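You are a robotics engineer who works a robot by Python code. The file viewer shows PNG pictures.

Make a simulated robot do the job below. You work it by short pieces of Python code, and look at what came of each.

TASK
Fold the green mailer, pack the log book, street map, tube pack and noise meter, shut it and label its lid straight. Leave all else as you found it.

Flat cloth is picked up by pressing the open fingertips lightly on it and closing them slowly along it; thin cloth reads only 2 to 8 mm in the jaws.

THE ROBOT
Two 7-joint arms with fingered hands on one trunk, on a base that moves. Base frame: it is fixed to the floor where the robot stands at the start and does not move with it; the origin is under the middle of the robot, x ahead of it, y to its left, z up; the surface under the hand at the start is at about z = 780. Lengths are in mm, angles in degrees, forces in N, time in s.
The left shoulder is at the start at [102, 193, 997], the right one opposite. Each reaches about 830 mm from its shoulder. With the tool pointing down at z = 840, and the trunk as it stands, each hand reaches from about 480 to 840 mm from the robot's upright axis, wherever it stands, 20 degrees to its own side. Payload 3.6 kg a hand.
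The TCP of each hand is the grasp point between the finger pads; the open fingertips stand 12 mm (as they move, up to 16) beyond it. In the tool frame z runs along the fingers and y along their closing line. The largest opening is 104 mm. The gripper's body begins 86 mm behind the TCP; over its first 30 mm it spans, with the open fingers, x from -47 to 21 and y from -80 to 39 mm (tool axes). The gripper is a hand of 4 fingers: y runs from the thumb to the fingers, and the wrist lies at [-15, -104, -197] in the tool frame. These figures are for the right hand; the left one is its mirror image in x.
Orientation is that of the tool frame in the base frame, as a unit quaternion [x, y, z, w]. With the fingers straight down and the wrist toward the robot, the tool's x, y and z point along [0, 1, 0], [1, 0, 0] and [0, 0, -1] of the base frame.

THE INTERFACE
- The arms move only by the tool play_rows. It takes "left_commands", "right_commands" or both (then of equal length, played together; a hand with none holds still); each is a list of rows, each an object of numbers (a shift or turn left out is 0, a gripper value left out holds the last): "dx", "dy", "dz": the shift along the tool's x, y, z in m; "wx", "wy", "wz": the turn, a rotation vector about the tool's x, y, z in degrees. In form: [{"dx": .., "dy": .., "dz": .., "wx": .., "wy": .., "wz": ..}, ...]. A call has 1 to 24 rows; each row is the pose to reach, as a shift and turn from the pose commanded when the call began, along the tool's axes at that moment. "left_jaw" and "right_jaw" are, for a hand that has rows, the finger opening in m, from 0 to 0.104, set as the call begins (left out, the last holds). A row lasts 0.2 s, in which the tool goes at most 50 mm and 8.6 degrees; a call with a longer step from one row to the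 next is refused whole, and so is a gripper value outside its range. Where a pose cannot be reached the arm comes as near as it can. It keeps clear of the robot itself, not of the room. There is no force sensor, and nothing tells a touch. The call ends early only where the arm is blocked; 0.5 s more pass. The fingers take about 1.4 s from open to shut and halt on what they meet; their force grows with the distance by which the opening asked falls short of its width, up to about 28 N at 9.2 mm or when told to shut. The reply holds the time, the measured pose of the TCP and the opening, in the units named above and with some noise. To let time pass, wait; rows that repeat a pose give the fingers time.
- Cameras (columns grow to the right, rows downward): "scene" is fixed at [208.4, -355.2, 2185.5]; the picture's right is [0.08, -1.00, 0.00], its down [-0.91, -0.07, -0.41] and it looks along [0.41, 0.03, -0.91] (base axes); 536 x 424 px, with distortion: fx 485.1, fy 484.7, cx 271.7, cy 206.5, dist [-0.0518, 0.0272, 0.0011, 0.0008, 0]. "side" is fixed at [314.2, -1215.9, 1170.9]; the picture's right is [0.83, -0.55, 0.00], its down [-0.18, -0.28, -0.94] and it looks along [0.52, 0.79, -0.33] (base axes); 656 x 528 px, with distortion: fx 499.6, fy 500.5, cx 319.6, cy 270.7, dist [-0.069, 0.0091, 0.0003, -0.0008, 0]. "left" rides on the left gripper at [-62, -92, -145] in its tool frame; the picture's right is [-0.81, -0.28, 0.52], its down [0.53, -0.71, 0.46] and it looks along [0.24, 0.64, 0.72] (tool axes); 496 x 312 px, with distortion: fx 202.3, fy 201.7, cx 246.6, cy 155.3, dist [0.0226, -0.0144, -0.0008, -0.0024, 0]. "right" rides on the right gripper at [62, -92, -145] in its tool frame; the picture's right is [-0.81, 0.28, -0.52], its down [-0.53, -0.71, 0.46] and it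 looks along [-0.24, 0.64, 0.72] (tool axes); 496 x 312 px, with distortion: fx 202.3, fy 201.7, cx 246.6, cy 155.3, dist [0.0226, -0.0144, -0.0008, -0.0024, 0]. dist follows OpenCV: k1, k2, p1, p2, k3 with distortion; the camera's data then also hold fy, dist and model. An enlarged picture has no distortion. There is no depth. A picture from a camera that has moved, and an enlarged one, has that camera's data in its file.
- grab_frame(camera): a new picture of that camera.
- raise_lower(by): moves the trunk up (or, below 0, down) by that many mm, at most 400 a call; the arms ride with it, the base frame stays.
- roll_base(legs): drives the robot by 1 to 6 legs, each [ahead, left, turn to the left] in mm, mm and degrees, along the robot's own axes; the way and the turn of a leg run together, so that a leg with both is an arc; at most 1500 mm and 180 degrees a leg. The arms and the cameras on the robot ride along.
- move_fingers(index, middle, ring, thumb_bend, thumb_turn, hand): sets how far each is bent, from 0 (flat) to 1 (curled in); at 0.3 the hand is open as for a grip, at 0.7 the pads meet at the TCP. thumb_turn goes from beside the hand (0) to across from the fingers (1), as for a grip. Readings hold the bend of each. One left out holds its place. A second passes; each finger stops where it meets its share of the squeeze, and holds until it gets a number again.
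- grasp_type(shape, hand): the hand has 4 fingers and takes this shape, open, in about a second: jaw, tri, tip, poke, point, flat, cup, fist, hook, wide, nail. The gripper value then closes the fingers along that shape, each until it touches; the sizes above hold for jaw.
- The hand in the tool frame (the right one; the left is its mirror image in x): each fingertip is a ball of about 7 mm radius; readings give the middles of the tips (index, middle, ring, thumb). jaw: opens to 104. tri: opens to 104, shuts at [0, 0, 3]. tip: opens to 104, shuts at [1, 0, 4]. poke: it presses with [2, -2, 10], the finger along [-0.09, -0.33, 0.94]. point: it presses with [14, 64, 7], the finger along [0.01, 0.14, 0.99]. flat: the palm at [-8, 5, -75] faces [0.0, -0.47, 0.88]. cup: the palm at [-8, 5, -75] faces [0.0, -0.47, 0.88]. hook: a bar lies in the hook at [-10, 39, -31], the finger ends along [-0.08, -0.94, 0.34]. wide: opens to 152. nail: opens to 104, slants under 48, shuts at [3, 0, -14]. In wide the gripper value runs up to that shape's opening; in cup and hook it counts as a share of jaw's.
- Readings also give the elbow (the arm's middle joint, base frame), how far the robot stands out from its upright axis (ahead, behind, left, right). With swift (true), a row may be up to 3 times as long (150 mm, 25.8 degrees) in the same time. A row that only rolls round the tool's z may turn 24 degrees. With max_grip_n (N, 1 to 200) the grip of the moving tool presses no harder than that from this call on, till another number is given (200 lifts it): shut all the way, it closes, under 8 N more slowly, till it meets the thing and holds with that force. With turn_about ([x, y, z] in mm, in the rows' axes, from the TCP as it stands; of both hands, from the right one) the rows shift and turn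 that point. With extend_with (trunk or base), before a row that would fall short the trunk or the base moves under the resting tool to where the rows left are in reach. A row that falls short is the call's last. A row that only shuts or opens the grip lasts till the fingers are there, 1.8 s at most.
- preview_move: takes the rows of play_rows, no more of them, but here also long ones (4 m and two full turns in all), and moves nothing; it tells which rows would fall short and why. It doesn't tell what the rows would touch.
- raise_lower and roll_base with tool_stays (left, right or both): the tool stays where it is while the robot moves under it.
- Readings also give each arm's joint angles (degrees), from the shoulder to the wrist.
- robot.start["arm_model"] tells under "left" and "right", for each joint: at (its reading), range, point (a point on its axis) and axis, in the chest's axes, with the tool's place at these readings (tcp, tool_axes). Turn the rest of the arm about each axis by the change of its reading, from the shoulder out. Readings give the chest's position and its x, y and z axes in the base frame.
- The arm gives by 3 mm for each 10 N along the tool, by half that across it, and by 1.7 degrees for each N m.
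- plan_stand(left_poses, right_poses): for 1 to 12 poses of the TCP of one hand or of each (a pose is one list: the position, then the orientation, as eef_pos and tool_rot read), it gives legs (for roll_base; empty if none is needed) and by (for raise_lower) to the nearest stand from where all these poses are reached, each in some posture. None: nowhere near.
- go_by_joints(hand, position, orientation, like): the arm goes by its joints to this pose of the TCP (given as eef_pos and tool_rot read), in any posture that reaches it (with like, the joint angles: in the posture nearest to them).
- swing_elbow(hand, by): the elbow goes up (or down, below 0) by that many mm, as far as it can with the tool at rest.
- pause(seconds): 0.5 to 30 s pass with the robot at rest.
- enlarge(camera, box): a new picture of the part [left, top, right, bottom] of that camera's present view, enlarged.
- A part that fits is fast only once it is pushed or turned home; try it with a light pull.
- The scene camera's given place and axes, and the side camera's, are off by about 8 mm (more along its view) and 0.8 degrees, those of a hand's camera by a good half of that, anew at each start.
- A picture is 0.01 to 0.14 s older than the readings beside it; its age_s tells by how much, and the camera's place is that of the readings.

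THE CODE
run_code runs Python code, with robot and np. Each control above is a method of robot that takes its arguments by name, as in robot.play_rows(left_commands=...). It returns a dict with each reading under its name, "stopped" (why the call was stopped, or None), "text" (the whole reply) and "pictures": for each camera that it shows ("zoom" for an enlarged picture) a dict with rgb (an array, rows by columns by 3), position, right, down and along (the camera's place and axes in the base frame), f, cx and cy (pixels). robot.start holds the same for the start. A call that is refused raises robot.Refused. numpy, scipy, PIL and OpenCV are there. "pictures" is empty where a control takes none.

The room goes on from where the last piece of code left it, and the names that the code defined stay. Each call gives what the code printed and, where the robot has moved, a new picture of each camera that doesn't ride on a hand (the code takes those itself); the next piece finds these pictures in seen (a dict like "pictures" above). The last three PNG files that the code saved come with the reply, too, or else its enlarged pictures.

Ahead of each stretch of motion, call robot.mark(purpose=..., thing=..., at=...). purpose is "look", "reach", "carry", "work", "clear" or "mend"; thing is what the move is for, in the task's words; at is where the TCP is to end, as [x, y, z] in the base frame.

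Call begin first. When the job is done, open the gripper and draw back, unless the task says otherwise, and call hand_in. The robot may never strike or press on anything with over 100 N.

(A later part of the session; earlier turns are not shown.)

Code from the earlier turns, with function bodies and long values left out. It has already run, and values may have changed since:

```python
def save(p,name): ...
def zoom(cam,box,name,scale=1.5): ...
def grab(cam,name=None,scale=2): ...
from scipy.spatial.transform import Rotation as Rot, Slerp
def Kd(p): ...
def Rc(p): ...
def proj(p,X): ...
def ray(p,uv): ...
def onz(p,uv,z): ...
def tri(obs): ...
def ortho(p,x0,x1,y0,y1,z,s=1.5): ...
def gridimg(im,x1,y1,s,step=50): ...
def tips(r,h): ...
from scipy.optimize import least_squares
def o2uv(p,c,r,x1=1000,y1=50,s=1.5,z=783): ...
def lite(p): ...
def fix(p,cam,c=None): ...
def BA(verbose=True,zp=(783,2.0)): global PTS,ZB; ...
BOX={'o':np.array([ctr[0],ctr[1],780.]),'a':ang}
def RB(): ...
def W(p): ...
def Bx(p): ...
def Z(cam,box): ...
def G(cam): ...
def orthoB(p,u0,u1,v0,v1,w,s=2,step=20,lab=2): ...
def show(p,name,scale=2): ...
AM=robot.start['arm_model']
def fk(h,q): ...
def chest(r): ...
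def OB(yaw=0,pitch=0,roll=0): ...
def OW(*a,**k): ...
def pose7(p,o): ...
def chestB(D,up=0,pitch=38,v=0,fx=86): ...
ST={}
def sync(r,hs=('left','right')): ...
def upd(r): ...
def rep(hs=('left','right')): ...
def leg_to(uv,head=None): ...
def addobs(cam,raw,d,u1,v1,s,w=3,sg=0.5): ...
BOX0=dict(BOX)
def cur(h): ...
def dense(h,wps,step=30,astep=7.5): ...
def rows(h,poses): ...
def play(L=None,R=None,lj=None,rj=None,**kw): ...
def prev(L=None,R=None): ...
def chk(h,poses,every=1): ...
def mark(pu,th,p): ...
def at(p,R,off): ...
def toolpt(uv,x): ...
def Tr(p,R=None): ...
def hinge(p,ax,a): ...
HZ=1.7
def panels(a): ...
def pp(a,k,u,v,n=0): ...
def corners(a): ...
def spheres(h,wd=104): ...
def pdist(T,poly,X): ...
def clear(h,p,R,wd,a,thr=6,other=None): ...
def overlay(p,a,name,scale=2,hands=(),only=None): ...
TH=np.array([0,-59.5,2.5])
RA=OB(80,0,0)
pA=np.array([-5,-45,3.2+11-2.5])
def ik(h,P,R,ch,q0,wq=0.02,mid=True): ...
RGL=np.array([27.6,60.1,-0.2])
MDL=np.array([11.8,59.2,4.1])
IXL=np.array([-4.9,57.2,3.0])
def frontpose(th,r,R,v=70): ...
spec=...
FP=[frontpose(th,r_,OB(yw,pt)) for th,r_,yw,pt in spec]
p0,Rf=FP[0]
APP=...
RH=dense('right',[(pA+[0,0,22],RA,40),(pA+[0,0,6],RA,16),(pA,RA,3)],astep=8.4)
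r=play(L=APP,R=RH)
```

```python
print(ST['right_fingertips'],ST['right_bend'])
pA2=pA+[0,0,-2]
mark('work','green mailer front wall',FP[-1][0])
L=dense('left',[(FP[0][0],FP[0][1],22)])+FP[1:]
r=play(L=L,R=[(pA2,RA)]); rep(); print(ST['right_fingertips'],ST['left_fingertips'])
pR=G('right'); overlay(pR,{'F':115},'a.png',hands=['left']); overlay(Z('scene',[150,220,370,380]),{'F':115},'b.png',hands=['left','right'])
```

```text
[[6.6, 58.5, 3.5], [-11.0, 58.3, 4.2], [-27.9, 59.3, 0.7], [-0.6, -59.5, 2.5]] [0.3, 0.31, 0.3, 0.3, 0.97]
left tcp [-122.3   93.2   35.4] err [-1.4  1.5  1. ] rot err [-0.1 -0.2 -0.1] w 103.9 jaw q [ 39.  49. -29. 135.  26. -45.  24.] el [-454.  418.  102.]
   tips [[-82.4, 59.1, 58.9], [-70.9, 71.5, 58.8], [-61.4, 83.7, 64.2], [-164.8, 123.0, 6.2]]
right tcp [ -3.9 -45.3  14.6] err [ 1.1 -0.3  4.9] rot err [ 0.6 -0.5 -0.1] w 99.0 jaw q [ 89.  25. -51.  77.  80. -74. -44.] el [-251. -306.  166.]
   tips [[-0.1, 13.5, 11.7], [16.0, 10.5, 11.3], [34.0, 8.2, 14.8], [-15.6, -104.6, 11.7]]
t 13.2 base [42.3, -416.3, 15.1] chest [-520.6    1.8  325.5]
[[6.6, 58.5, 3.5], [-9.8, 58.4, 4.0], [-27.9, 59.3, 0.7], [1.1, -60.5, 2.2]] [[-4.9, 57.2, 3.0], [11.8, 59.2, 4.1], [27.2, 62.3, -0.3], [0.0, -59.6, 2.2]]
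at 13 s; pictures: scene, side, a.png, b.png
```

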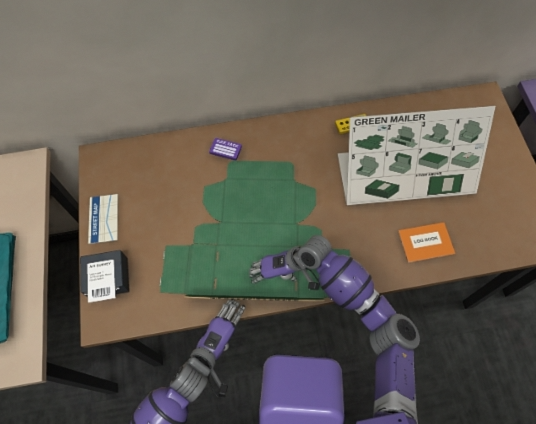

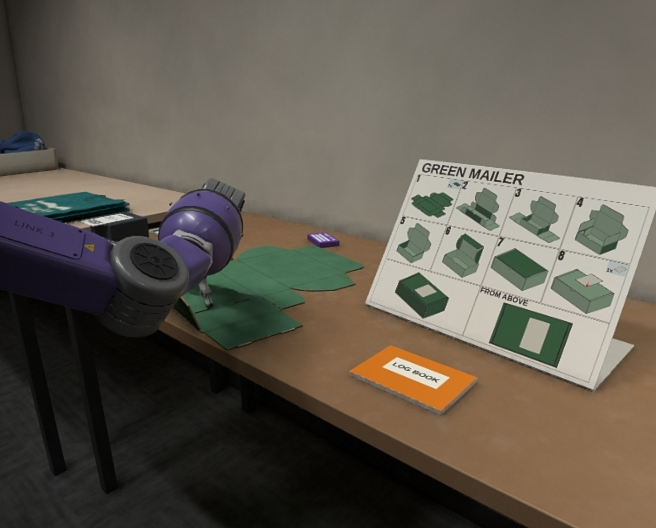

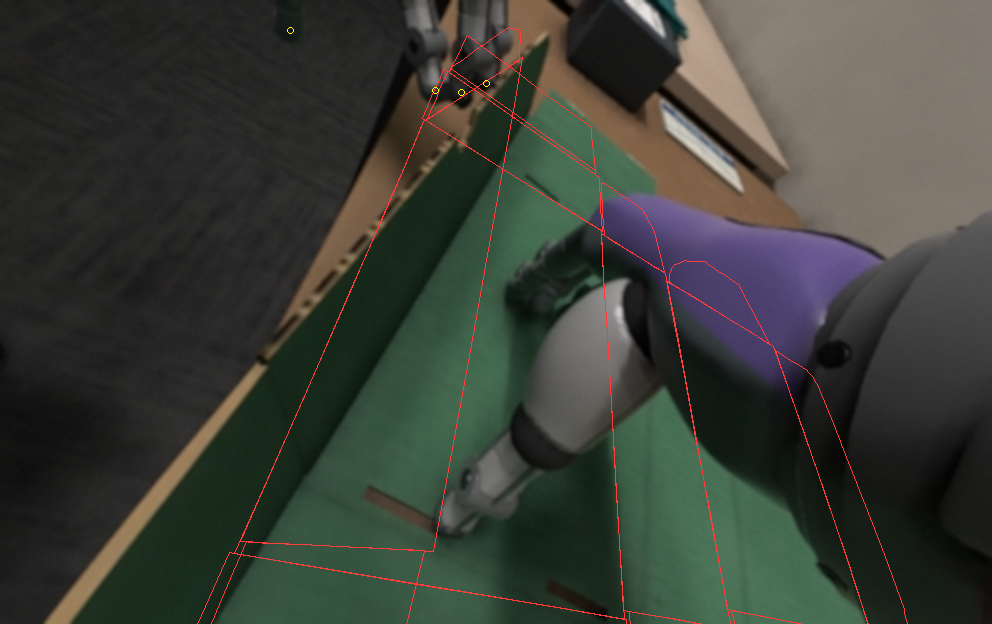

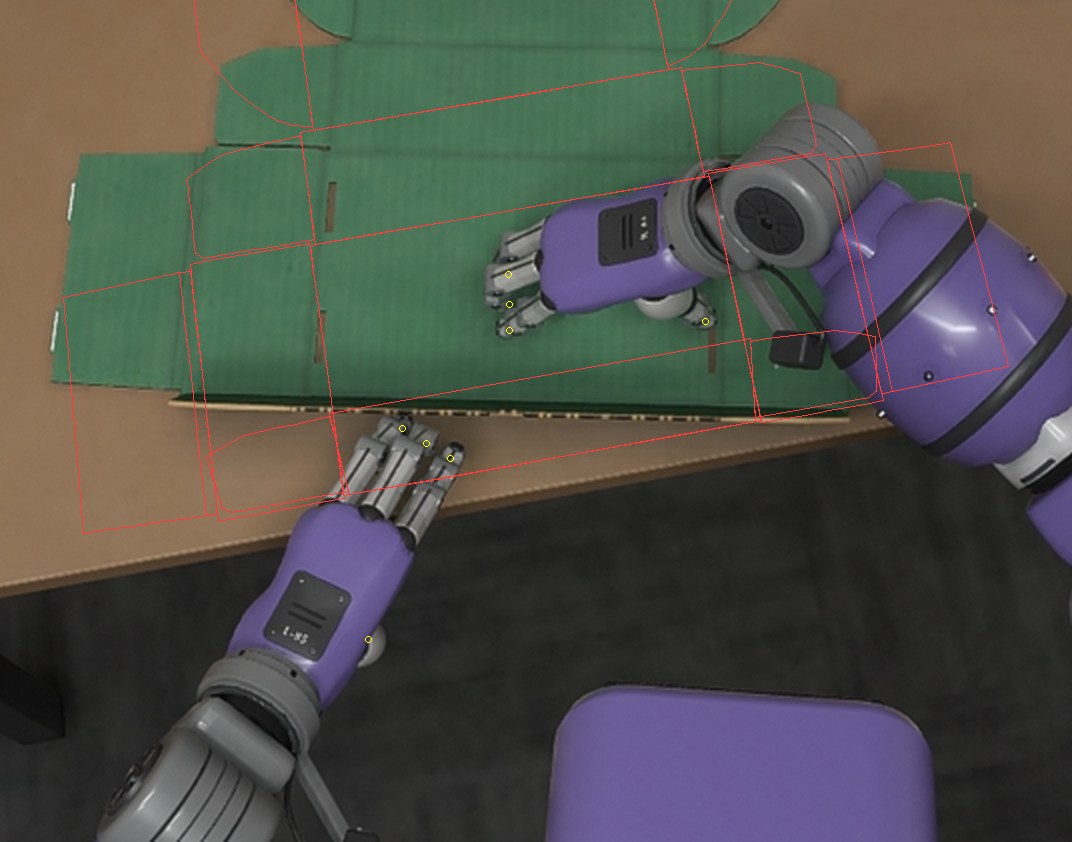

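```python
ANG={'F':75}
def fitbox(obs,free=(),pose=True,verbose=True):
    """obs: (pic, uv, panel, u, v[, n])"""
    x0=([BOX['o'][0],BOX['o'][1],BOX['a']] if pose else [])+[ANG.get(k,0) for k in free]; n=3 if pose else 0
    def res(x):
        if pose: BOX['o']=np.array([x[0],x[1],780.]); BOX['a']=x[2]
        for k,v in zip(free,x[n:]): ANG[k]=v
        P=panels(ANG); r=[]
        for o in obs:
            X=W((P[o[2]][0]@np.array([o[3],o[4],o[5] if len(o)>5 else 1.5,1.]))[:3]); p=o[0]
            r+=list((proj(p,X)[0]-o[1])*np.linalg.norm(X-p['position'])/p['f'])
        return np.array(r)
    s=least_squares(res,x0,diff_step=None,x_scale=1.0); rr=res(s.x)
    TE=BOX0['o']+Rot.from_euler('z',BOX0['a'],degrees=True).apply([-97,0,0])
    if verbose: print('box in table frame',Tb(BOX['o']),'yaw',round(BOX['a']-BOX0['a'],2),{k:round(float(v),1) for k,v in ANG.items()},'res mm',rr.round(1))
def Tb(P): return Rot.from_euler('z',-BOX0['a'],degrees=True).apply(np.array(P,float)-BOX0['o'])
def TW(p): return BOX0['o']+Rot.from_euler('z',BOX0['a'],degrees=True).apply(np.array(p,float))
zz=Z('scene',[150,220,370,380]); h=lambda *a:np.array(a)/2-.5
fitbox([(zz,h(331,207),'base',42,119.3),(zz,h(320,337),'base',-42,119.3),(zz,h(80,154),'iL',73.3,280.6),(zz,h(52,381),'iL',-73.3,280.6),(zz,h(712,350),'base',-42,-119.3),(zz,h(971,174),'iR',73.3,-280.6),
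 (zz,h(292,408),'F',-155,123.3,0),(zz,h(728,418),'F',-155,-123.3,0),(pR,h(262,360),'F',-155,-123.3,0)],['F'])
overlay(pR,ANG,'a.png',hands=['left']); overlay(Z('scene',[150,130,370,320]),ANG,'b.png',hands=['left','right']); overlay(G('left'),ANG,'c.png',hands=['right']); rep()
```

```text
box in table frame [35.3  1.7  0. ] yaw -11.81 {'F': 71.0} res mm [ 0.6  0.2  0.9  0.6  1.   0.2  0.2  0.4  0.3 -1.4  0.   0.6 -0.1  0.4 -2.9  1.   1.1  1. ]
left tcp [-173.    57.2   35.4] err [-1.7  1.2  1. ] rot err [-0.1 -0.2 -0.1] w 103.9 jaw q [ 39.  49. -29. 135.  26. -45.  24.] el [-564.  307.  102.]
   tips [[-126.9, 32.1, 58.9], [-118.2, 46.5, 58.8], [-111.5, 60.4, 64.2], [-220.7, 77.7, 6.2]]
right tcp [-28.8 -54.1  14.6] err [ 1.1 -0.1  4.9] rot err [ 0.7 -0.4 -0.1] w 99.0 jaw q [ 89.  25. -51.  77.  80. -74. -44.] el [-217. -360.  166.]
   tips [[-37.0, 4.2, 11.7], [-20.6, 4.6, 11.3], [-2.6, 6.0, 14.8], [-28.1, -114.6, 11.7]]
t 13.2 base [42.3, -416.3, 15.1] chest [-544.1 -113.8  325.5]
at 13 s; pictures: a.png, b.png, c.png
```

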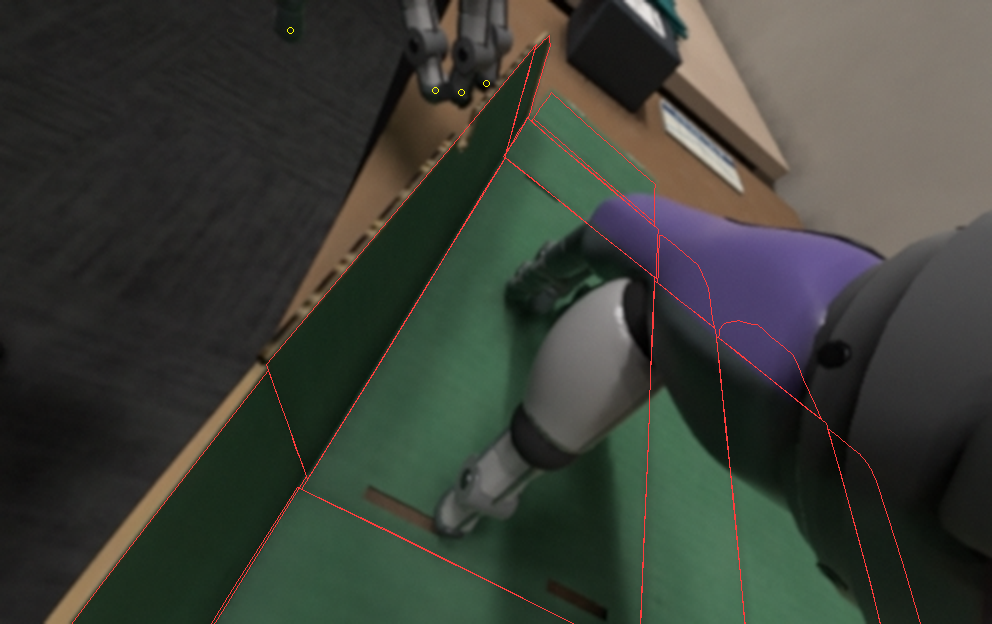

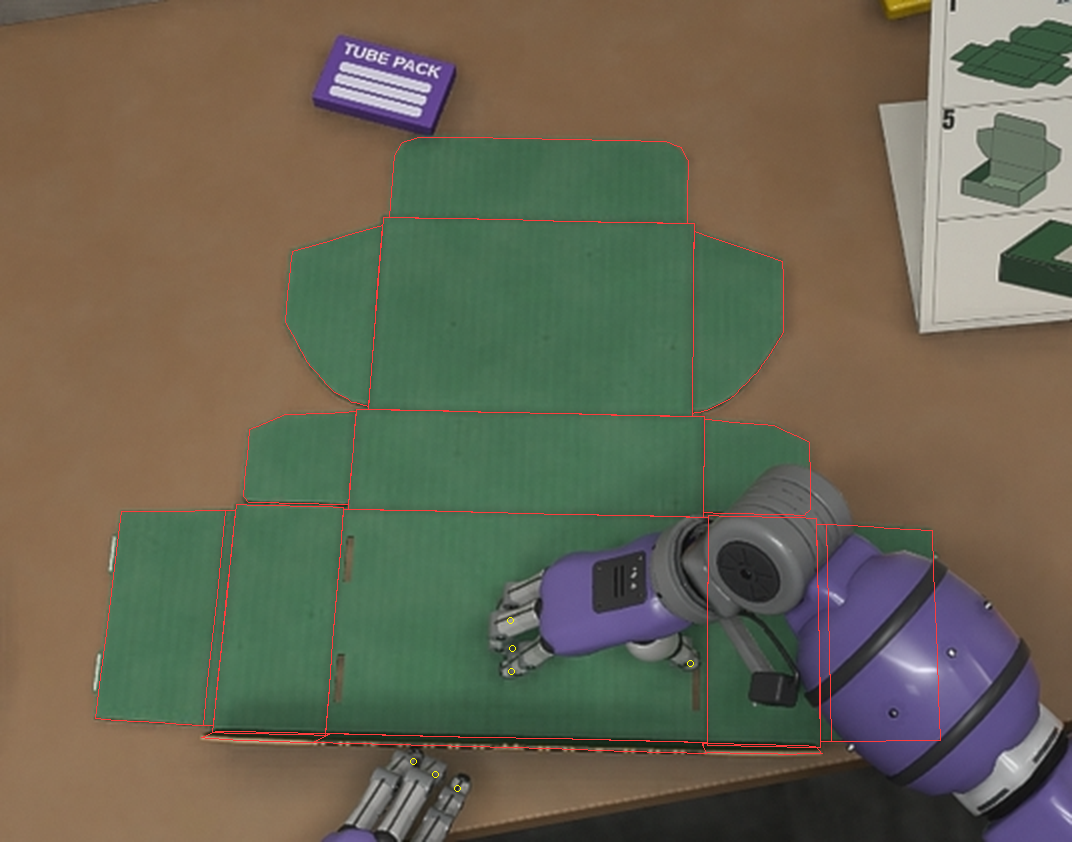

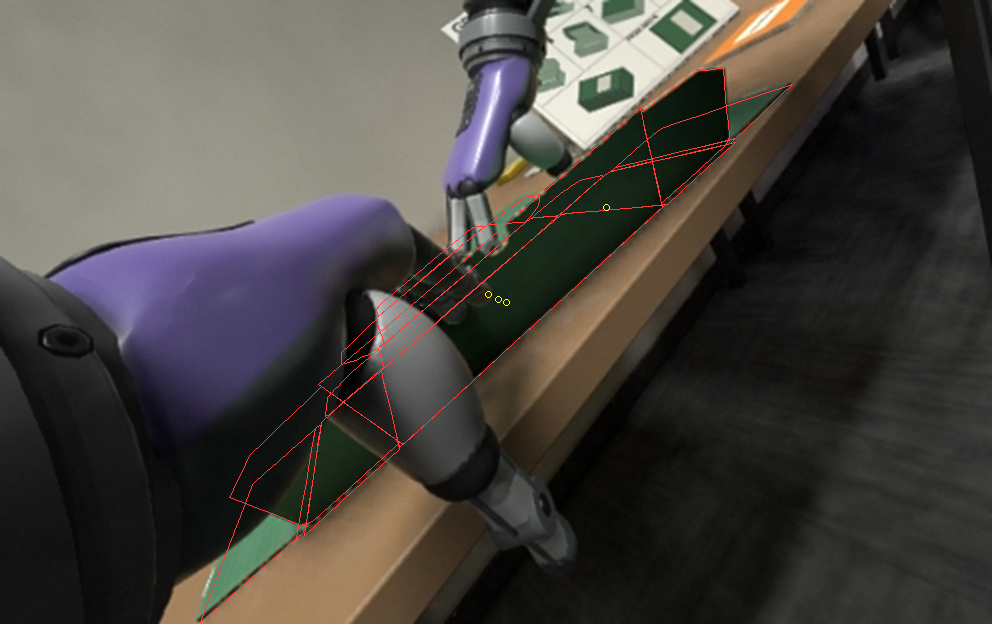

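```python
ps=[]
for i in range(6):
    r=robot.grab_frame(camera='right'); 
    if 'right_eef_pos' in r: ps.append(np.r_[Bx(r['right_eef_pos']),r['right_grip_width'],Bx(r['left_eef_pos'])])
print(np.array(ps), list(r.keys()))
pr_,Rr_=cur('right'); print(pr_,Rr_.apply([0,1,0]))
for F in(105,110,115,120):
    for rl in(0,-6):
        R_=Rot.from_rotvec([0,np.radians(-rl),0])*Rr_; print(F,rl,clear('right',pr_+[0,0,4],R_,104,{'F':F},thr=12))
```

```text
[] ['stopped', 'text', 'taken', 'pictures']
[-29.9 -54.    9.7] [-0.  1.  0.]
105 0 base/md0:-0 F/ix2:10 oR/th0:7 table/md0:3
105 -6 base/md0:-1 oR/th0:7 table/md0:2
110 0 base/md0:-0 F/ix2:3 oR/th0:7 table/md0:3
110 -6 base/md0:-1 F/ix2:9 oR/th0:7 table/md0:2
115 0 base/md0:-0 F/ix2:-3 oR/th0:7 table/md0:3
115 -6 base/md0:-1 F/ix2:3 oR/th0:7 table/md0:2
120 0 base/md0:-0 F/ix2:-6 oR/th0:7 table/md0:3
120 -6 base/md0:-1 F/ix2:-2 oR/th0:7 table/md0:2
at 13 s; pictures: none, as the robot has not moved
```

```python
def rotabout(p,R,c,dR): c=np.array(c,float); return c+dR.apply(p-c),dR*R
pr_,Rr_=cur('right')
p1,R1=rotabout(pr_,Rr_,[-25,0,8],Rot.from_rotvec([0,np.radians(4),0])); p1=p1+[0,0,-4.5]
pl_,Rl_=cur('left')
FP=[frontpose(th,r_,OB(-23,pt),v=46) for th,r_,pt in[(80,68.5,25),(89,67.5,23),(98,66.5,21),(107,65.5,19),(116,64.5,17)]]
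for th,(p,R) in zip([80,89,98,107,116],FP): print(p,clear('left',p,R,104,{'F':th,'edge':-150},other=('right',p1,R1,104)))
mark('mend','green mailer front wall',FP[-1][0])
r=play(L=[(pl_,Rl_),(pl_,Rl_)]+FP,R=dense('right',[(p1,R1,2.5)])); rep(); print(ST['right_fingertips'],ST['left_fingertips'])
ANG['F']=115
pR=G('right'); overlay(pR,ANG,'a.png',hands=['left']); zz=Z('scene',[150,220,370,380]); overlay(zz,ANG,'b.png',hands=['left','right'])
```

```text
[-160.9   56.8   42. ] F/rg0:1
[-151.1   57.1   45.4] F/rg0:1
[-141.3   57.3   47.1] F/rg0:1
[-131.8   57.5   47.3] F/rg0:0
[-122.7   57.7   46. ] F/rg0:0 HAND ix0/ix2:38
left tcp [-125.2   56.6   47.5] err [-2.5 -1.1  1.5] rot err [ 0.1 -0.2 -0. ] w 103.9 jaw q [ 59.  42. -36. 126.  37. -62.  20.] el [-481.  298.  108.]
   tips [[-76.1, 30.3, 61.5], [-67.5, 44.8, 61.1], [-61.2, 59.2, 64.2], [-177.4, 78.5, 27.7]]
right tcp [-27.5 -53.6  13. ] err [2.2 0.4 7.5] rot err [ 1.5 -0.7 -0.3] w 97.7 jaw q [ 90.  24. -50.  72.  83. -76. -46.] el [-217. -352.  167.]
   tips [[-35.9, 4.7, 11.5], [-18.0, 5.5, 10.1], [-1.3, 6.4, 12.4], [-25.2, -113.2, 10.9]]
t 15.1 base [42.3, -416.3, 15.1] chest [-544.2 -114.8  323.9]
[[6.6, 58.5, 3.5], [-11.3, 58.8, 3.9], [-27.9, 59.3, 0.7], [-0.8, -59.6, 0.4]] [[-4.9, 57.2, 3.0], [11.8, 59.2, 4.1], [27.5, 60.2, 1.2], [-0.3, -59.9, 2.3]]
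at 16 s; pictures: scene, side, a.png, b.png
```

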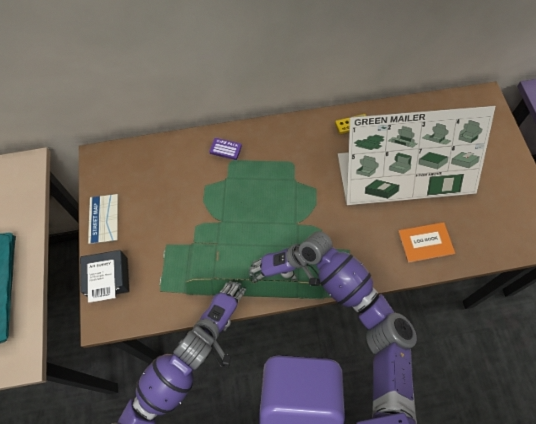

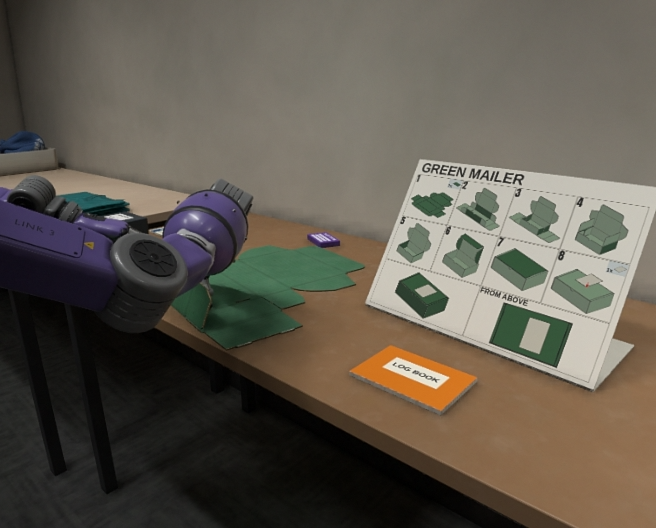

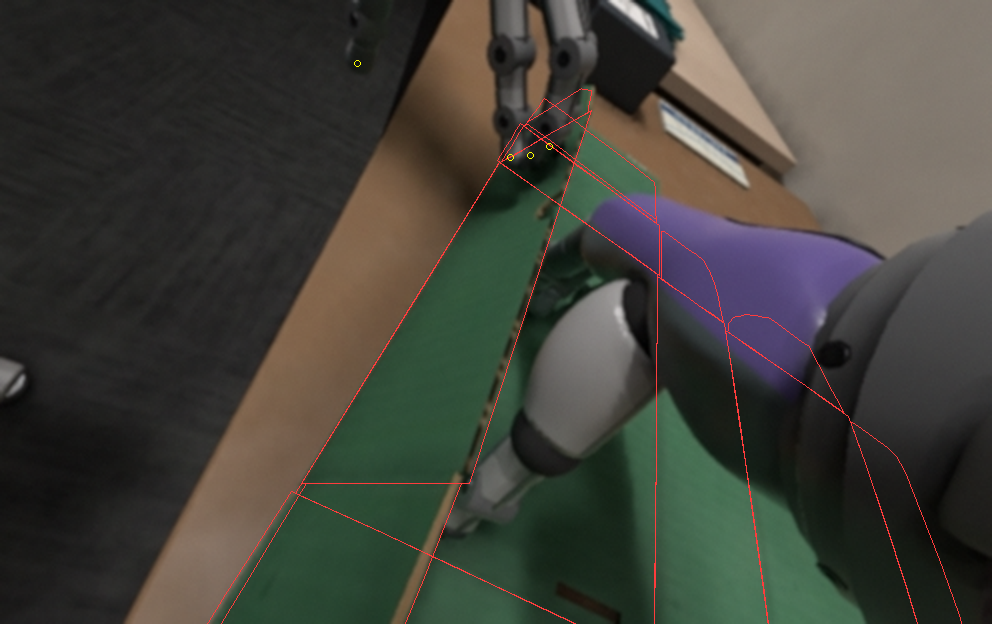

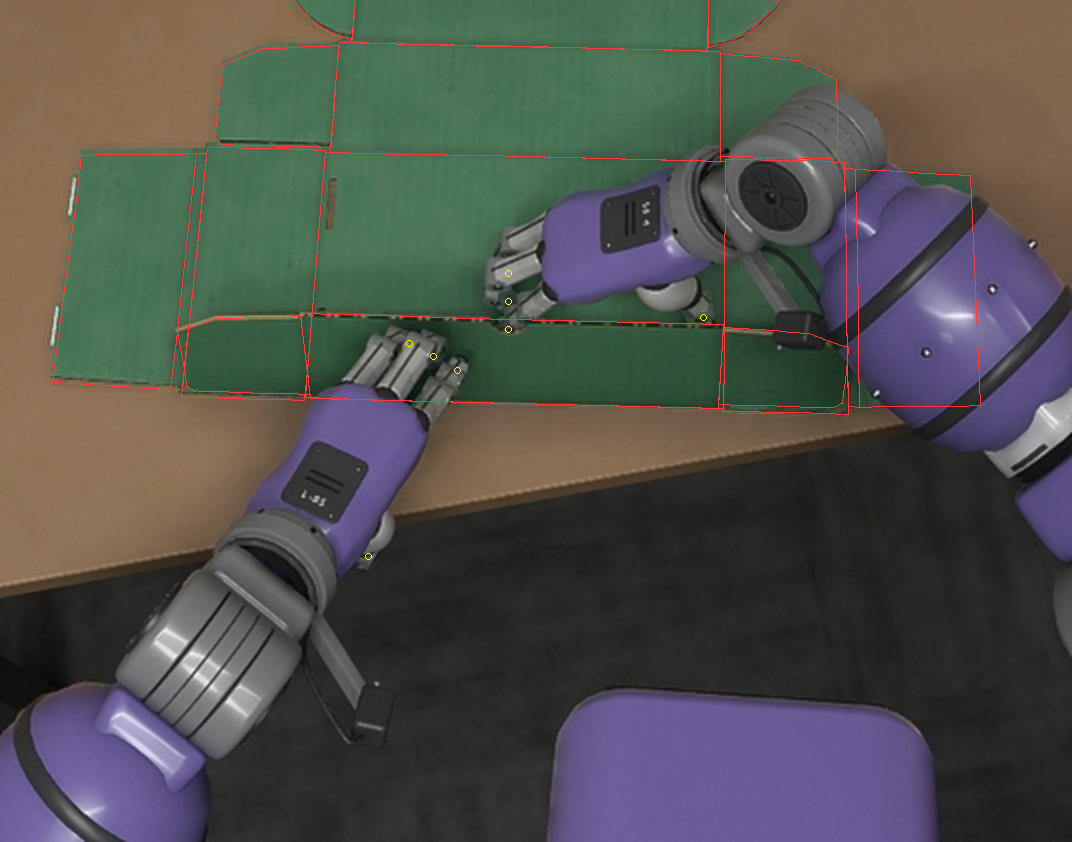

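```python
pl_,Rl_=cur('left'); tg=pl_+[-48,22,14]
mark('clear','green mailer front wall',tg)
r=play(L=dense('left',[(pl_+[-24,2,4],None,14),(tg,OB(-30,17),20)])); rep()
ANG['F']=90
pR=G('right'); overlay(pR,ANG,'a.png',hands=['left']); zz=Z('scene',[150,220,370,380]); overlay(zz,ANG,'b.png',hands=['left','right'])
```

```text
left tcp [-171.5   80.9   60.6] err [-0.8  1.1  0.6] rot err [-0.1 -0.3 -0.2] w 103.9 jaw q [ 54.  55. -31. 132.  50. -54.  13.] el [-526.  338.  144.]
   tips [[-126.0, 48.7, 74.7], [-115.6, 62.0, 74.3], [-107.9, 75.9, 78.7], [-219.9, 109.0, 40.7]]
right tcp [-27.6 -53.7  13.2] err [2.1 0.3 7.7] rot err [ 1.6 -0.7 -0.2] w 95.6 jaw q [ 90.  24. -50.  72.  83. -76. -46.] el [-217. -352.  167.]
   tips [[-36.1, 4.6, 11.9], [-18.3, 5.5, 10.5], [-1.5, 6.4, 12.7], [-27.5, -108.4, 9.8]]
t 18.3 base [42.3, -416.3, 15.1] chest [-544.  -115.   323.9]
at 19 s; pictures: scene, side, a.png, b.png
```

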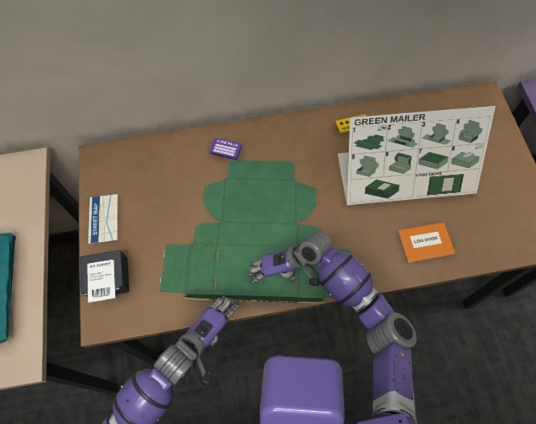

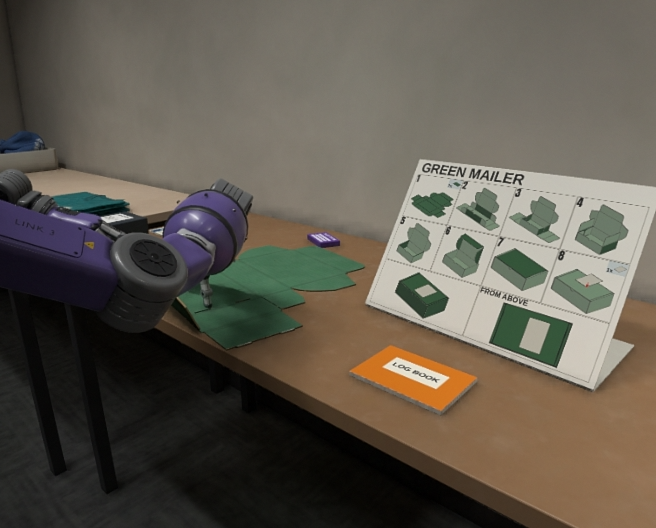

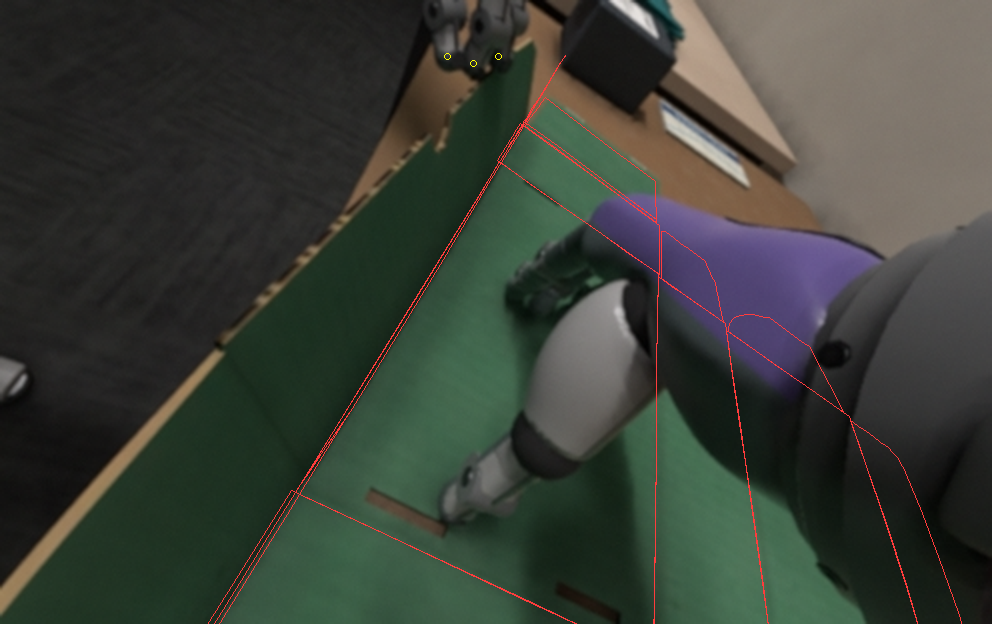

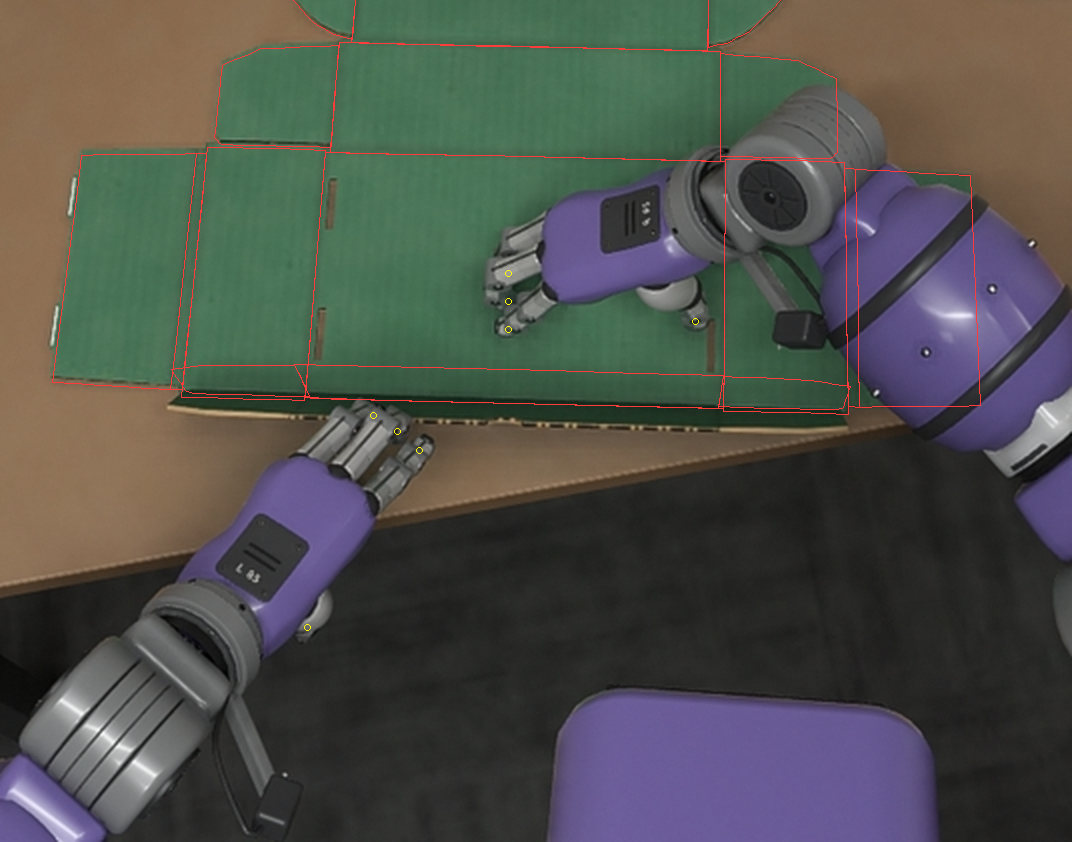

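```python
fitbox([(zz,h(332,203),'base',42,119.3),(zz,h(320,333),'base',-42,119.3),(zz,h(81,151),'iL',73.3,280.6),(zz,h(52,378),'iL',-73.3,280.6),(zz,h(711,347),'base',-42,-119.3),(zz,h(971,175),'iR',73.3,-280.6),
 (zz,h(288,420),'F',-155,123.3,0),(zz,h(724,429),'F',-155,-123.3,0),(pR,h(218,349),'F',-155,-123.3,0)],['F']); rep(['left']); print(ST['left_fingertips'])
print(pp(ANG,'F',-155,60))
zq=Z('right',[190,0,290,90]); overlay(zq,ANG,'a.png',hands=['left'])
zq=Z('left',[170,80,330,200]); overlay(zq,ANG,'b.png',hands=['left'],only=['F'])
```

```text
box in table frame [37.   1.9  0. ] yaw -11.99 {'F': 65.8} res mm [-0.3  0.8  0.4  1.1  0.3 -0.2 -0.3 -0.3  0.3 -0.8 -0.3 -0.8  1.3 -1.5 -1.6  0.5 -0.8 -0.4]
left tcp [-173.3   79.8   60.6] err [-0.8  1.1  0.6] rot err [-0.1 -0.3 -0.2] w 103.9 jaw q [ 54.  55. -31. 132.  50. -54.  13.] el [-529.  336.  144.]
   tips [[-127.7, 47.8, 74.7], [-117.4, 61.1, 74.3], [-109.8, 75.0, 78.7], [-221.9, 107.8, 40.7]]
t 18.3 base [42.3, -416.3, 15.1] chest [-545.2 -117.2  323.9]
[[-4.9, 57.2, 3.0], [11.8, 59.2, 4.1], [27.7, 60.2, -0.2], [-0.1, -59.4, 2.3]]
[-110.2   60.    71. ]
at 22 s; pictures: a.png, b.png
```

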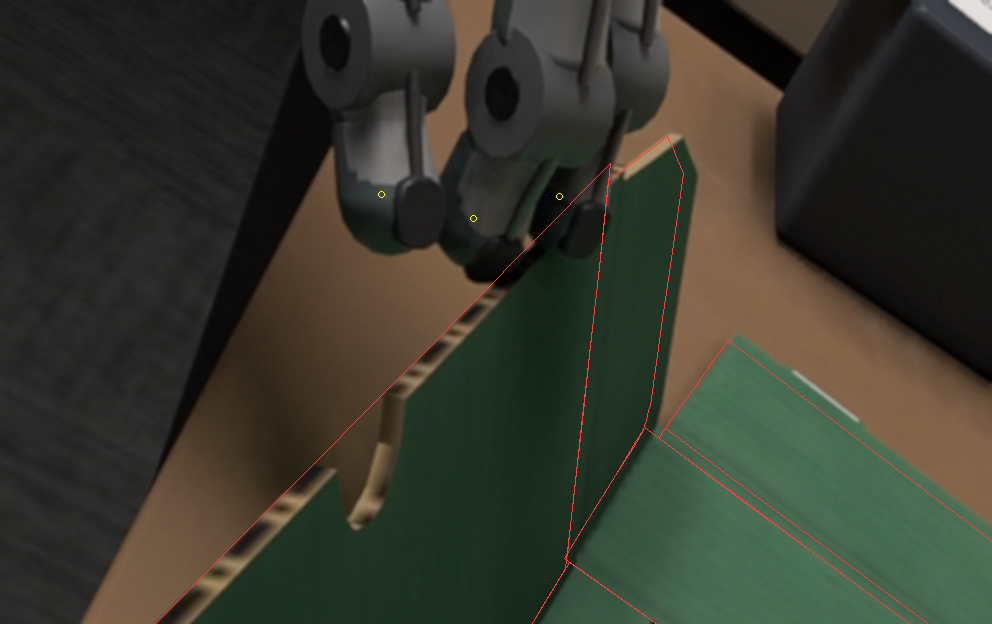

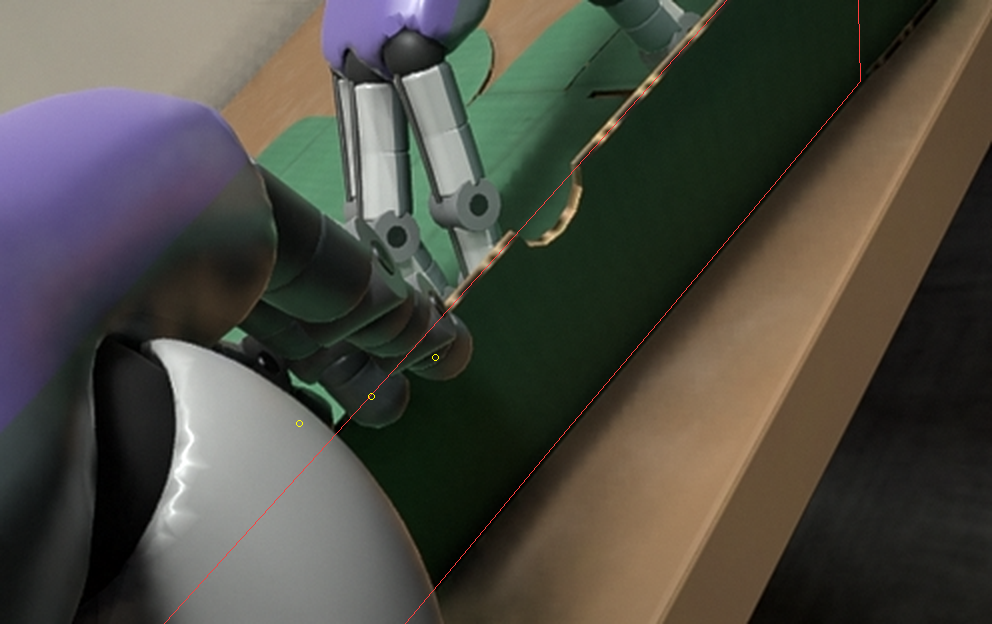

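```python
pl_,Rl_=cur('left'); tg=pl_+[-10,4,20]; pr_,Rr_=cur('right')
mark('clear','green mailer front wall',tg)
r=play(L=dense('left',[(tg,None,12)]),R=[(pr_+[0,0,3],Rr_)]); rep()
pR=G('right'); overlay(pR,ANG,'a.png',hands=['left']); zz=Z('scene',[150,220,370,380]); overlay(zz,ANG,'b.png',hands=['left','right'])
```

```text
left tcp [-183.1   83.7   81. ] err [-0.6  1.   1. ] rot err [ 0.  -0.1 -0. ] w 103.5 jaw q [ 55.  58. -29. 135.  53. -56.  15.] el [-531.  343.  159.]
   tips [[-137.4, 51.8, 94.9], [-127.1, 65.2, 94.4], [-119.5, 79.1, 98.9], [-232.0, 112.0, 61.2]]
right tcp [-29.9 -54.9  13.9] err [ 1.3 -0.3  5.4] rot err [ 1.3 -0.5 -0.3] w 95.5 jaw q [ 90.  24. -50.  72.  83. -76. -46.] el [-213. -350.  169.]
   tips [[-38.4, 3.4, 12.2], [-20.6, 4.3, 10.8], [-3.9, 5.2, 13.0], [-29.7, -109.6, 10.8]]
t 23.5 base [42.3, -416.3, 15.1] chest [-544.9 -117.   323.9]
at 24 s; pictures: scene, side, a.png, b.png
```

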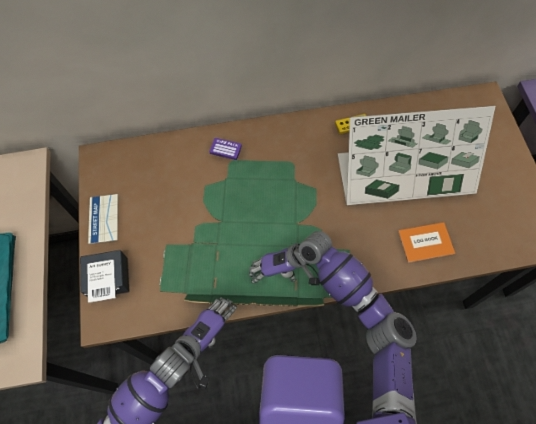

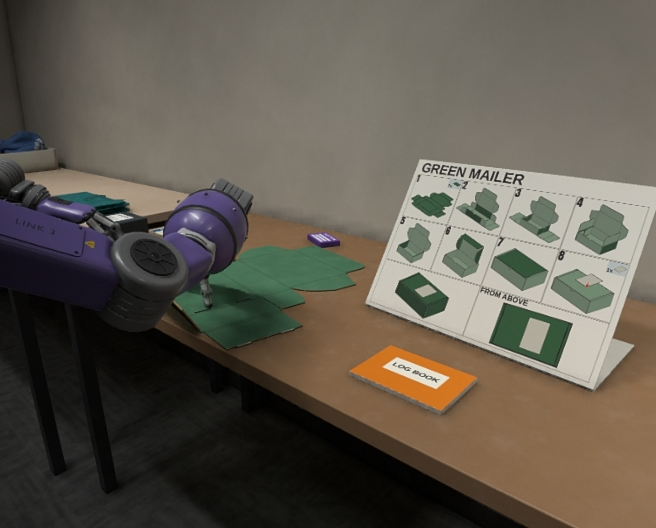

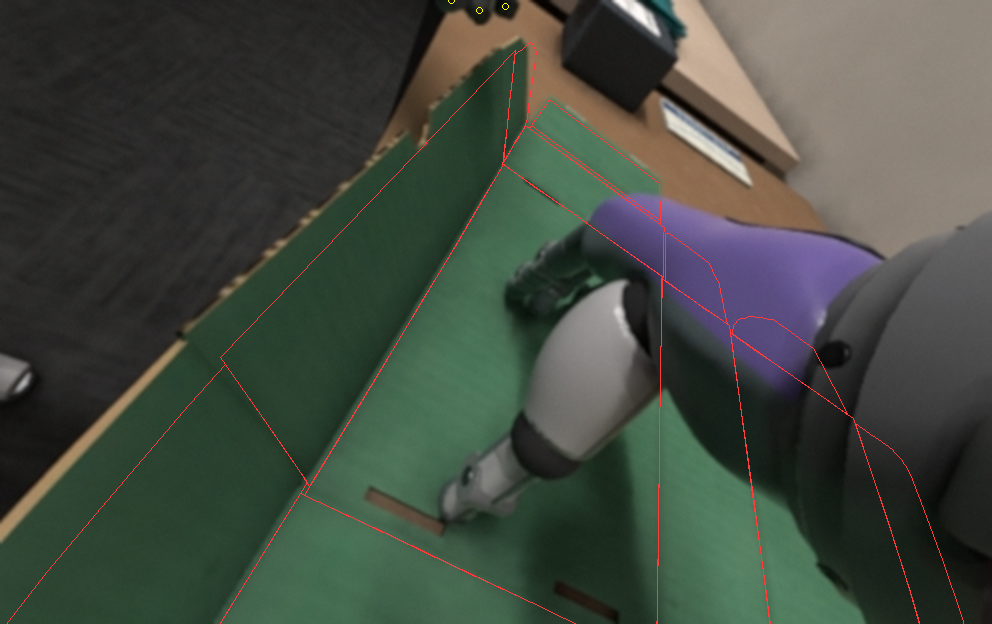

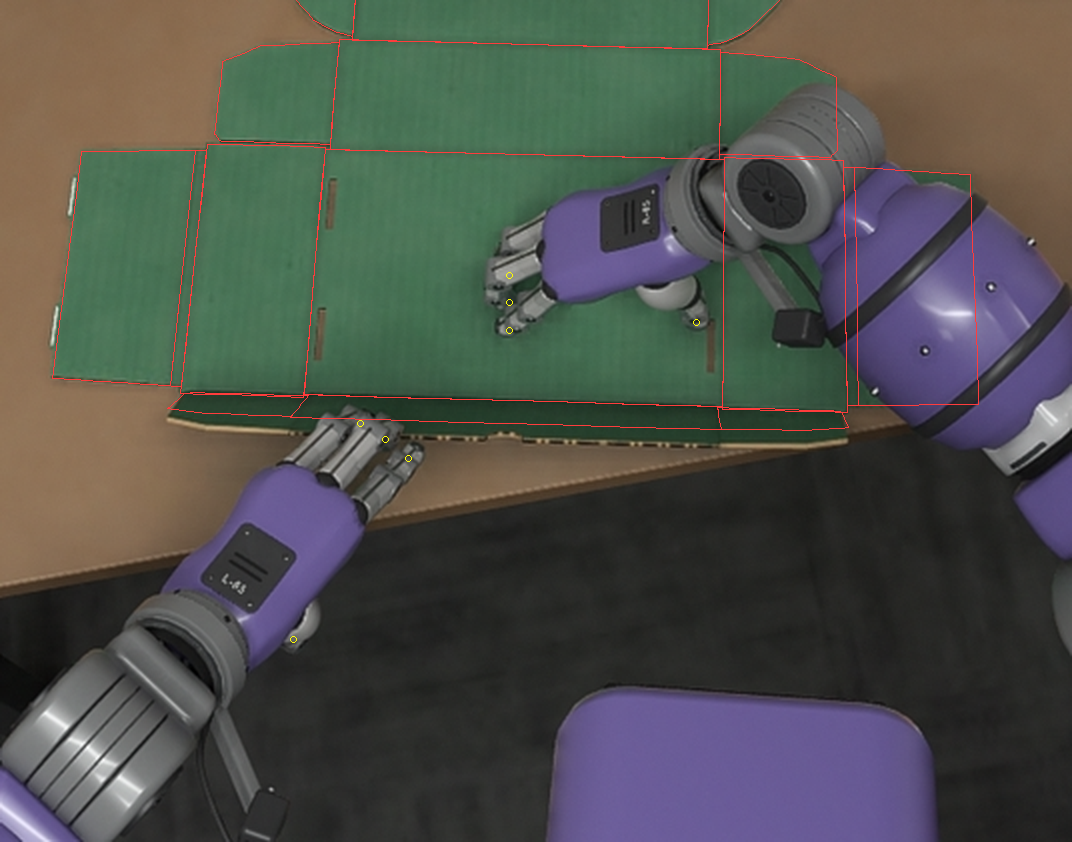

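```python
fitbox([(zz,h(289,434),'F',-155,123.3,0),(zz,h(722,446),'F',-155,-123.3,0),(pR,h(180,338),'F',-155,-123.3,0)],['F'],pose=False)
```

```text
box in table frame [37.   1.9  0. ] yaw -11.99 {'F': 58.3} res mm [ 0.5  0.3 -0.7  0.5  0.3  2.2]
at 24 s; pictures: none, as the robot has not moved
```

```python
def setbox(u,v,yaw): BOX.update(o=TW([u,v,0]),a=BOX0['a']+yaw)
def toW(poses): return [(W(p),RB()*R) for p,R in poses]
def toB(poses): return [(Bx(p),RB().inv()*R) for p,R in poses]
BOXnow=dict(BOX)
RBh=OB(55,0,0); pB=at([-63,-75,0],RBh,TH); pB[2]=7.0
pr_,Rr_=cur('right')
reg=dense('right',[([pr_[0],pr_[1],24],Rr_,16),([pB[0],pB[1],24],RBh,20),([pB[0],pB[1],14],RBh,10),(pB,RBh,4)])
print(pB,len(reg),clear('right',pB+[0,0,7],RBh,104,{'F':58,'B':110},thr=15))
regW=toW(reg)
drag=[]
for t in np.linspace(0,1,9)[1:]:
    s_=t*t*(3-2*t)*.5+t*.5
    setbox(37*(1-s_)-62*s_,1.9*(1-s_),-12*(1-s_)); drag+=toW([(pB,RBh)])
# target frame from here on
RU=OB(115,-76)
A0={'F':58,'edge':-35,'tilt':16,'B':-12,'lid':-7}
print('crease2',pp(A0,'B',154.5,110),'ear',pp(A0,'eBL',137,197),'dust',pp(A0,'dL',222,180),'tip',pp(A0,'tuck',378,0))
pin=at([160,106,15],RU,RGL); pout=pin-RU.apply([0,0,1])*[1,1,0]*115
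print(pin,pout)
for p in np.linspace(pout,pin,6): print(p,clear('left',p,RU,104,A0,thr=8))
LP=dense('left',[([-20,210,190],OB(10,-5)),(pout+[-10,-10,70],OB(75,-55)),(pout,RU)],step=45,astep=8.4)
chk('left',LP+[(p,RU) for p in np.linspace(pout,pin,4)],2)
prev(L=LP+[(pin,RU)])
BOXtgt=dict(BOX)
```

```text
[-28.9 -26.3   7. ] 9 base/md0:-0 F/th0:10 table/md0:3
crease2 [149.4 110.   38.3] ear [132.  197.   37.1] dust [216.8 180.   34.8] tip [372.6   0.   26.6]
[191.2 104.3  73.3] [144.1 205.4  73.3]
[144.1 205.4  73.3] table/md0:8
[153.5 185.2  73.3] eBL/rg1:6 table/md0:8
[162.9 165.   73.3] eBL/rg2:-3 table/md0:8
[172.4 144.8  73.3] eBL/rg2:-7 table/md0:8
[181.8 124.5  73.3] eBL/rg2:-8 dL/ix1:1 table/md0:8
[191.2 104.3  73.3] B/rg1:5 eBL/rg2:-9 dL/ix2:-10 table/md0:8
0 [-56. 133.  96.] e 0.0 [ 59.  56. -27. 136.  51. -66.  23.] el [-337.  443.  156.] wr [-169.  233.  261.]
2 [-44. 159. 127.] e 0.0 [ 68.  51. -26. 135.  50. -85.  36.] el [-301.  428.  160.] wr [-159.  224.  308.]
4 [-32. 184. 159.] e 0.0 [  79.   46.  -27.  130.   50. -103.   46.] el [-261.  409.  176.] wr [-138.  215.  353.]
6 [-20. 210. 190.] e 0.0 [  94.   46.  -36.  122.   54. -114.   57.] el [-231.  406.  222.] wr [-108.  210.  396.]
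8 [ 11. 207. 181.] e 0.0 [  98.   43.  -40.  108.   57. -114.   66.] el [-213.  391.  231.] wr [-50. 217. 396.]
10 [ 42. 204. 171.] e 0.0 [ 101.   38.  -41.   93.   60. -114.   72.] el [-195.  371.  237.] wr [  7. 231. 391.]
12 [ 72. 201. 162.] e 0.0 [ 104.   33.  -41.   76.   61. -114.   77.] el [-177.  347.  244.] wr [ 59. 251. 380.]
14 [103. 198. 153.] e 0.0 [ 108.   27.  -40.   57.   62. -112.   81.] el [-160.  319.  259.] wr [106. 273. 363.]
16 [134. 195. 143.] e 0.0 [ 116.   19.  -41.   27.   63. -107.   79.] el [-140.  275.  299.] wr [146. 297. 342.]
18 [137. 199. 120.] e 0.0 [ 104.   26.  -34.   44.   69. -103.   97.] el [-162.  316.  243.] wr [121. 324. 304.]
20 [141. 202.  97.] e 0.0 [ 93.  31. -28.  57.  72. -96. 111.] el [-190.  341.  198.] wr [ 91. 342. 264.]
22 [144. 205.  73.] e 0.0 [ 82.  33. -23.  67.  74. -86. 124.] el [-222.  355.  159.] wr [ 60. 350. 222.]
24 [160. 172.  73.] e 0.0 [ 85.  29. -26.  64.  72. -84. 126.] el [-207.  336.  163.] wr [ 76. 316. 222.]
26 [191. 104.  73.] e 0.0 [ 91.  21. -32.  55.  69. -79. 128.] el [-176.  289.  178.] wr [107. 248. 222.]
every row is in reach
left fingertips at the last pose, as now bent (base frame): [[706.0, -118.0, 795.0], [693.0, -130.0, 794.0], [678.0, -137.0, 794.0], [719.0, -143.0, 910.0]]
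at 24 s; pictures: scene, side
```

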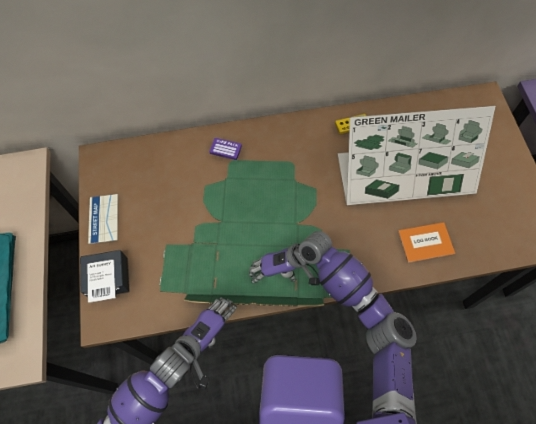

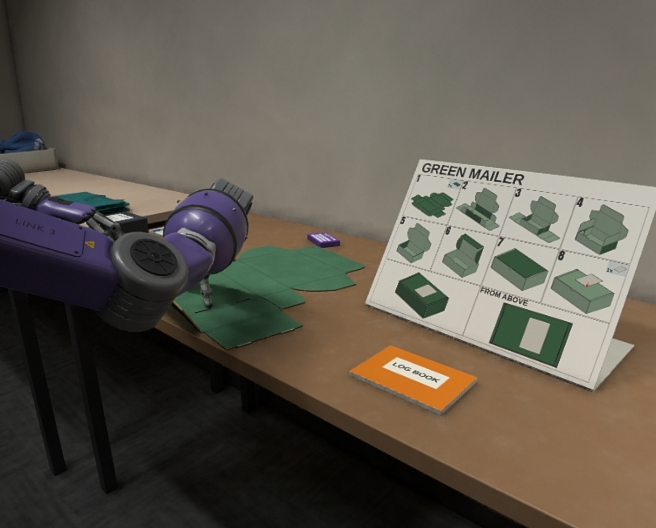

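```python
pwait=pout+[-12,28,18]
LP=dense('left',[([-20,210,180],OB(5,-2)),(pwait+[-20,-10,55],OB(75,-55)),(pwait,RU)],step=45,astep=8.4)
RP=toB(regW)+toB(drag); print(len(LP),len(regW),len(RP))
mark('reach','green mailer',toB(regW)[-1][0])
n=len(regW)
r=play(L=LP[:n],R=RP[:n]); rep(['right'])
if not r['stopped']:
    mark('work','green mailer',pB)
    r=play(L=LP[n:],R=RP[n:]); rep()
zz=Z('scene',[150,170,370,370]); overlay(zz,ANG,'b.png',hands=['left','right']); pR=G('right'); overlay(pR,ANG,'a.png',hands=['left']); overlay(G('left'),ANG,'c.png')
```

```text
23 9 17
right tcp [ 66.  -18.4  13.2] err [ 0.7 -0.7  6.2] rot err [ 0.5 -1.1 -0.2] w 97.4 jaw q [ 86.  26. -55.  92.  50. -67.   8.] el [-201. -307.  149.]
   tips [[104.5, 26.2, 10.9], [115.9, 12.7, 11.8], [128.5, 1.4, 13.9], [22.1, -59.2, 10.8]]
t 26.1 base [42.3, -416.3, 15.1] chest [-458.6    0.6  324.1]
left tcp [132.4 233.5  91.6] err [0.3 0.  0.3] rot err [-0.1  0.1  0.1] w 103.5 jaw q [ 85.  42. -32.  69.  85. -82. 125.] el [-234.  392.  184.]
   tips [[132.0, 245.4, 35.4], [117.1, 237.7, 33.2], [100.9, 235.0, 33.3], [139.5, 218.3, 149.0]]
right tcp [-24.9 -27.2  13. ] err [ 4.  -0.9  6. ] rot err [ 0.8 -1.3 -0.7] w 93.4 jaw q [ 79.  36. -55. 112.  55. -69.   6.] el [-239. -355.  140.]
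   tips [[4.0, 24.2, 10.8], [18.0, 14.7, 10.1], [32.4, 4.7, 14.0], [-57.7, -70.9, 10.7]]
t 29.8 base [42.3, -416.3, 15.1] chest [-456.9    1.6  324.2]
at 31 s; pictures: scene, side, b.png, a.png, c.png
```

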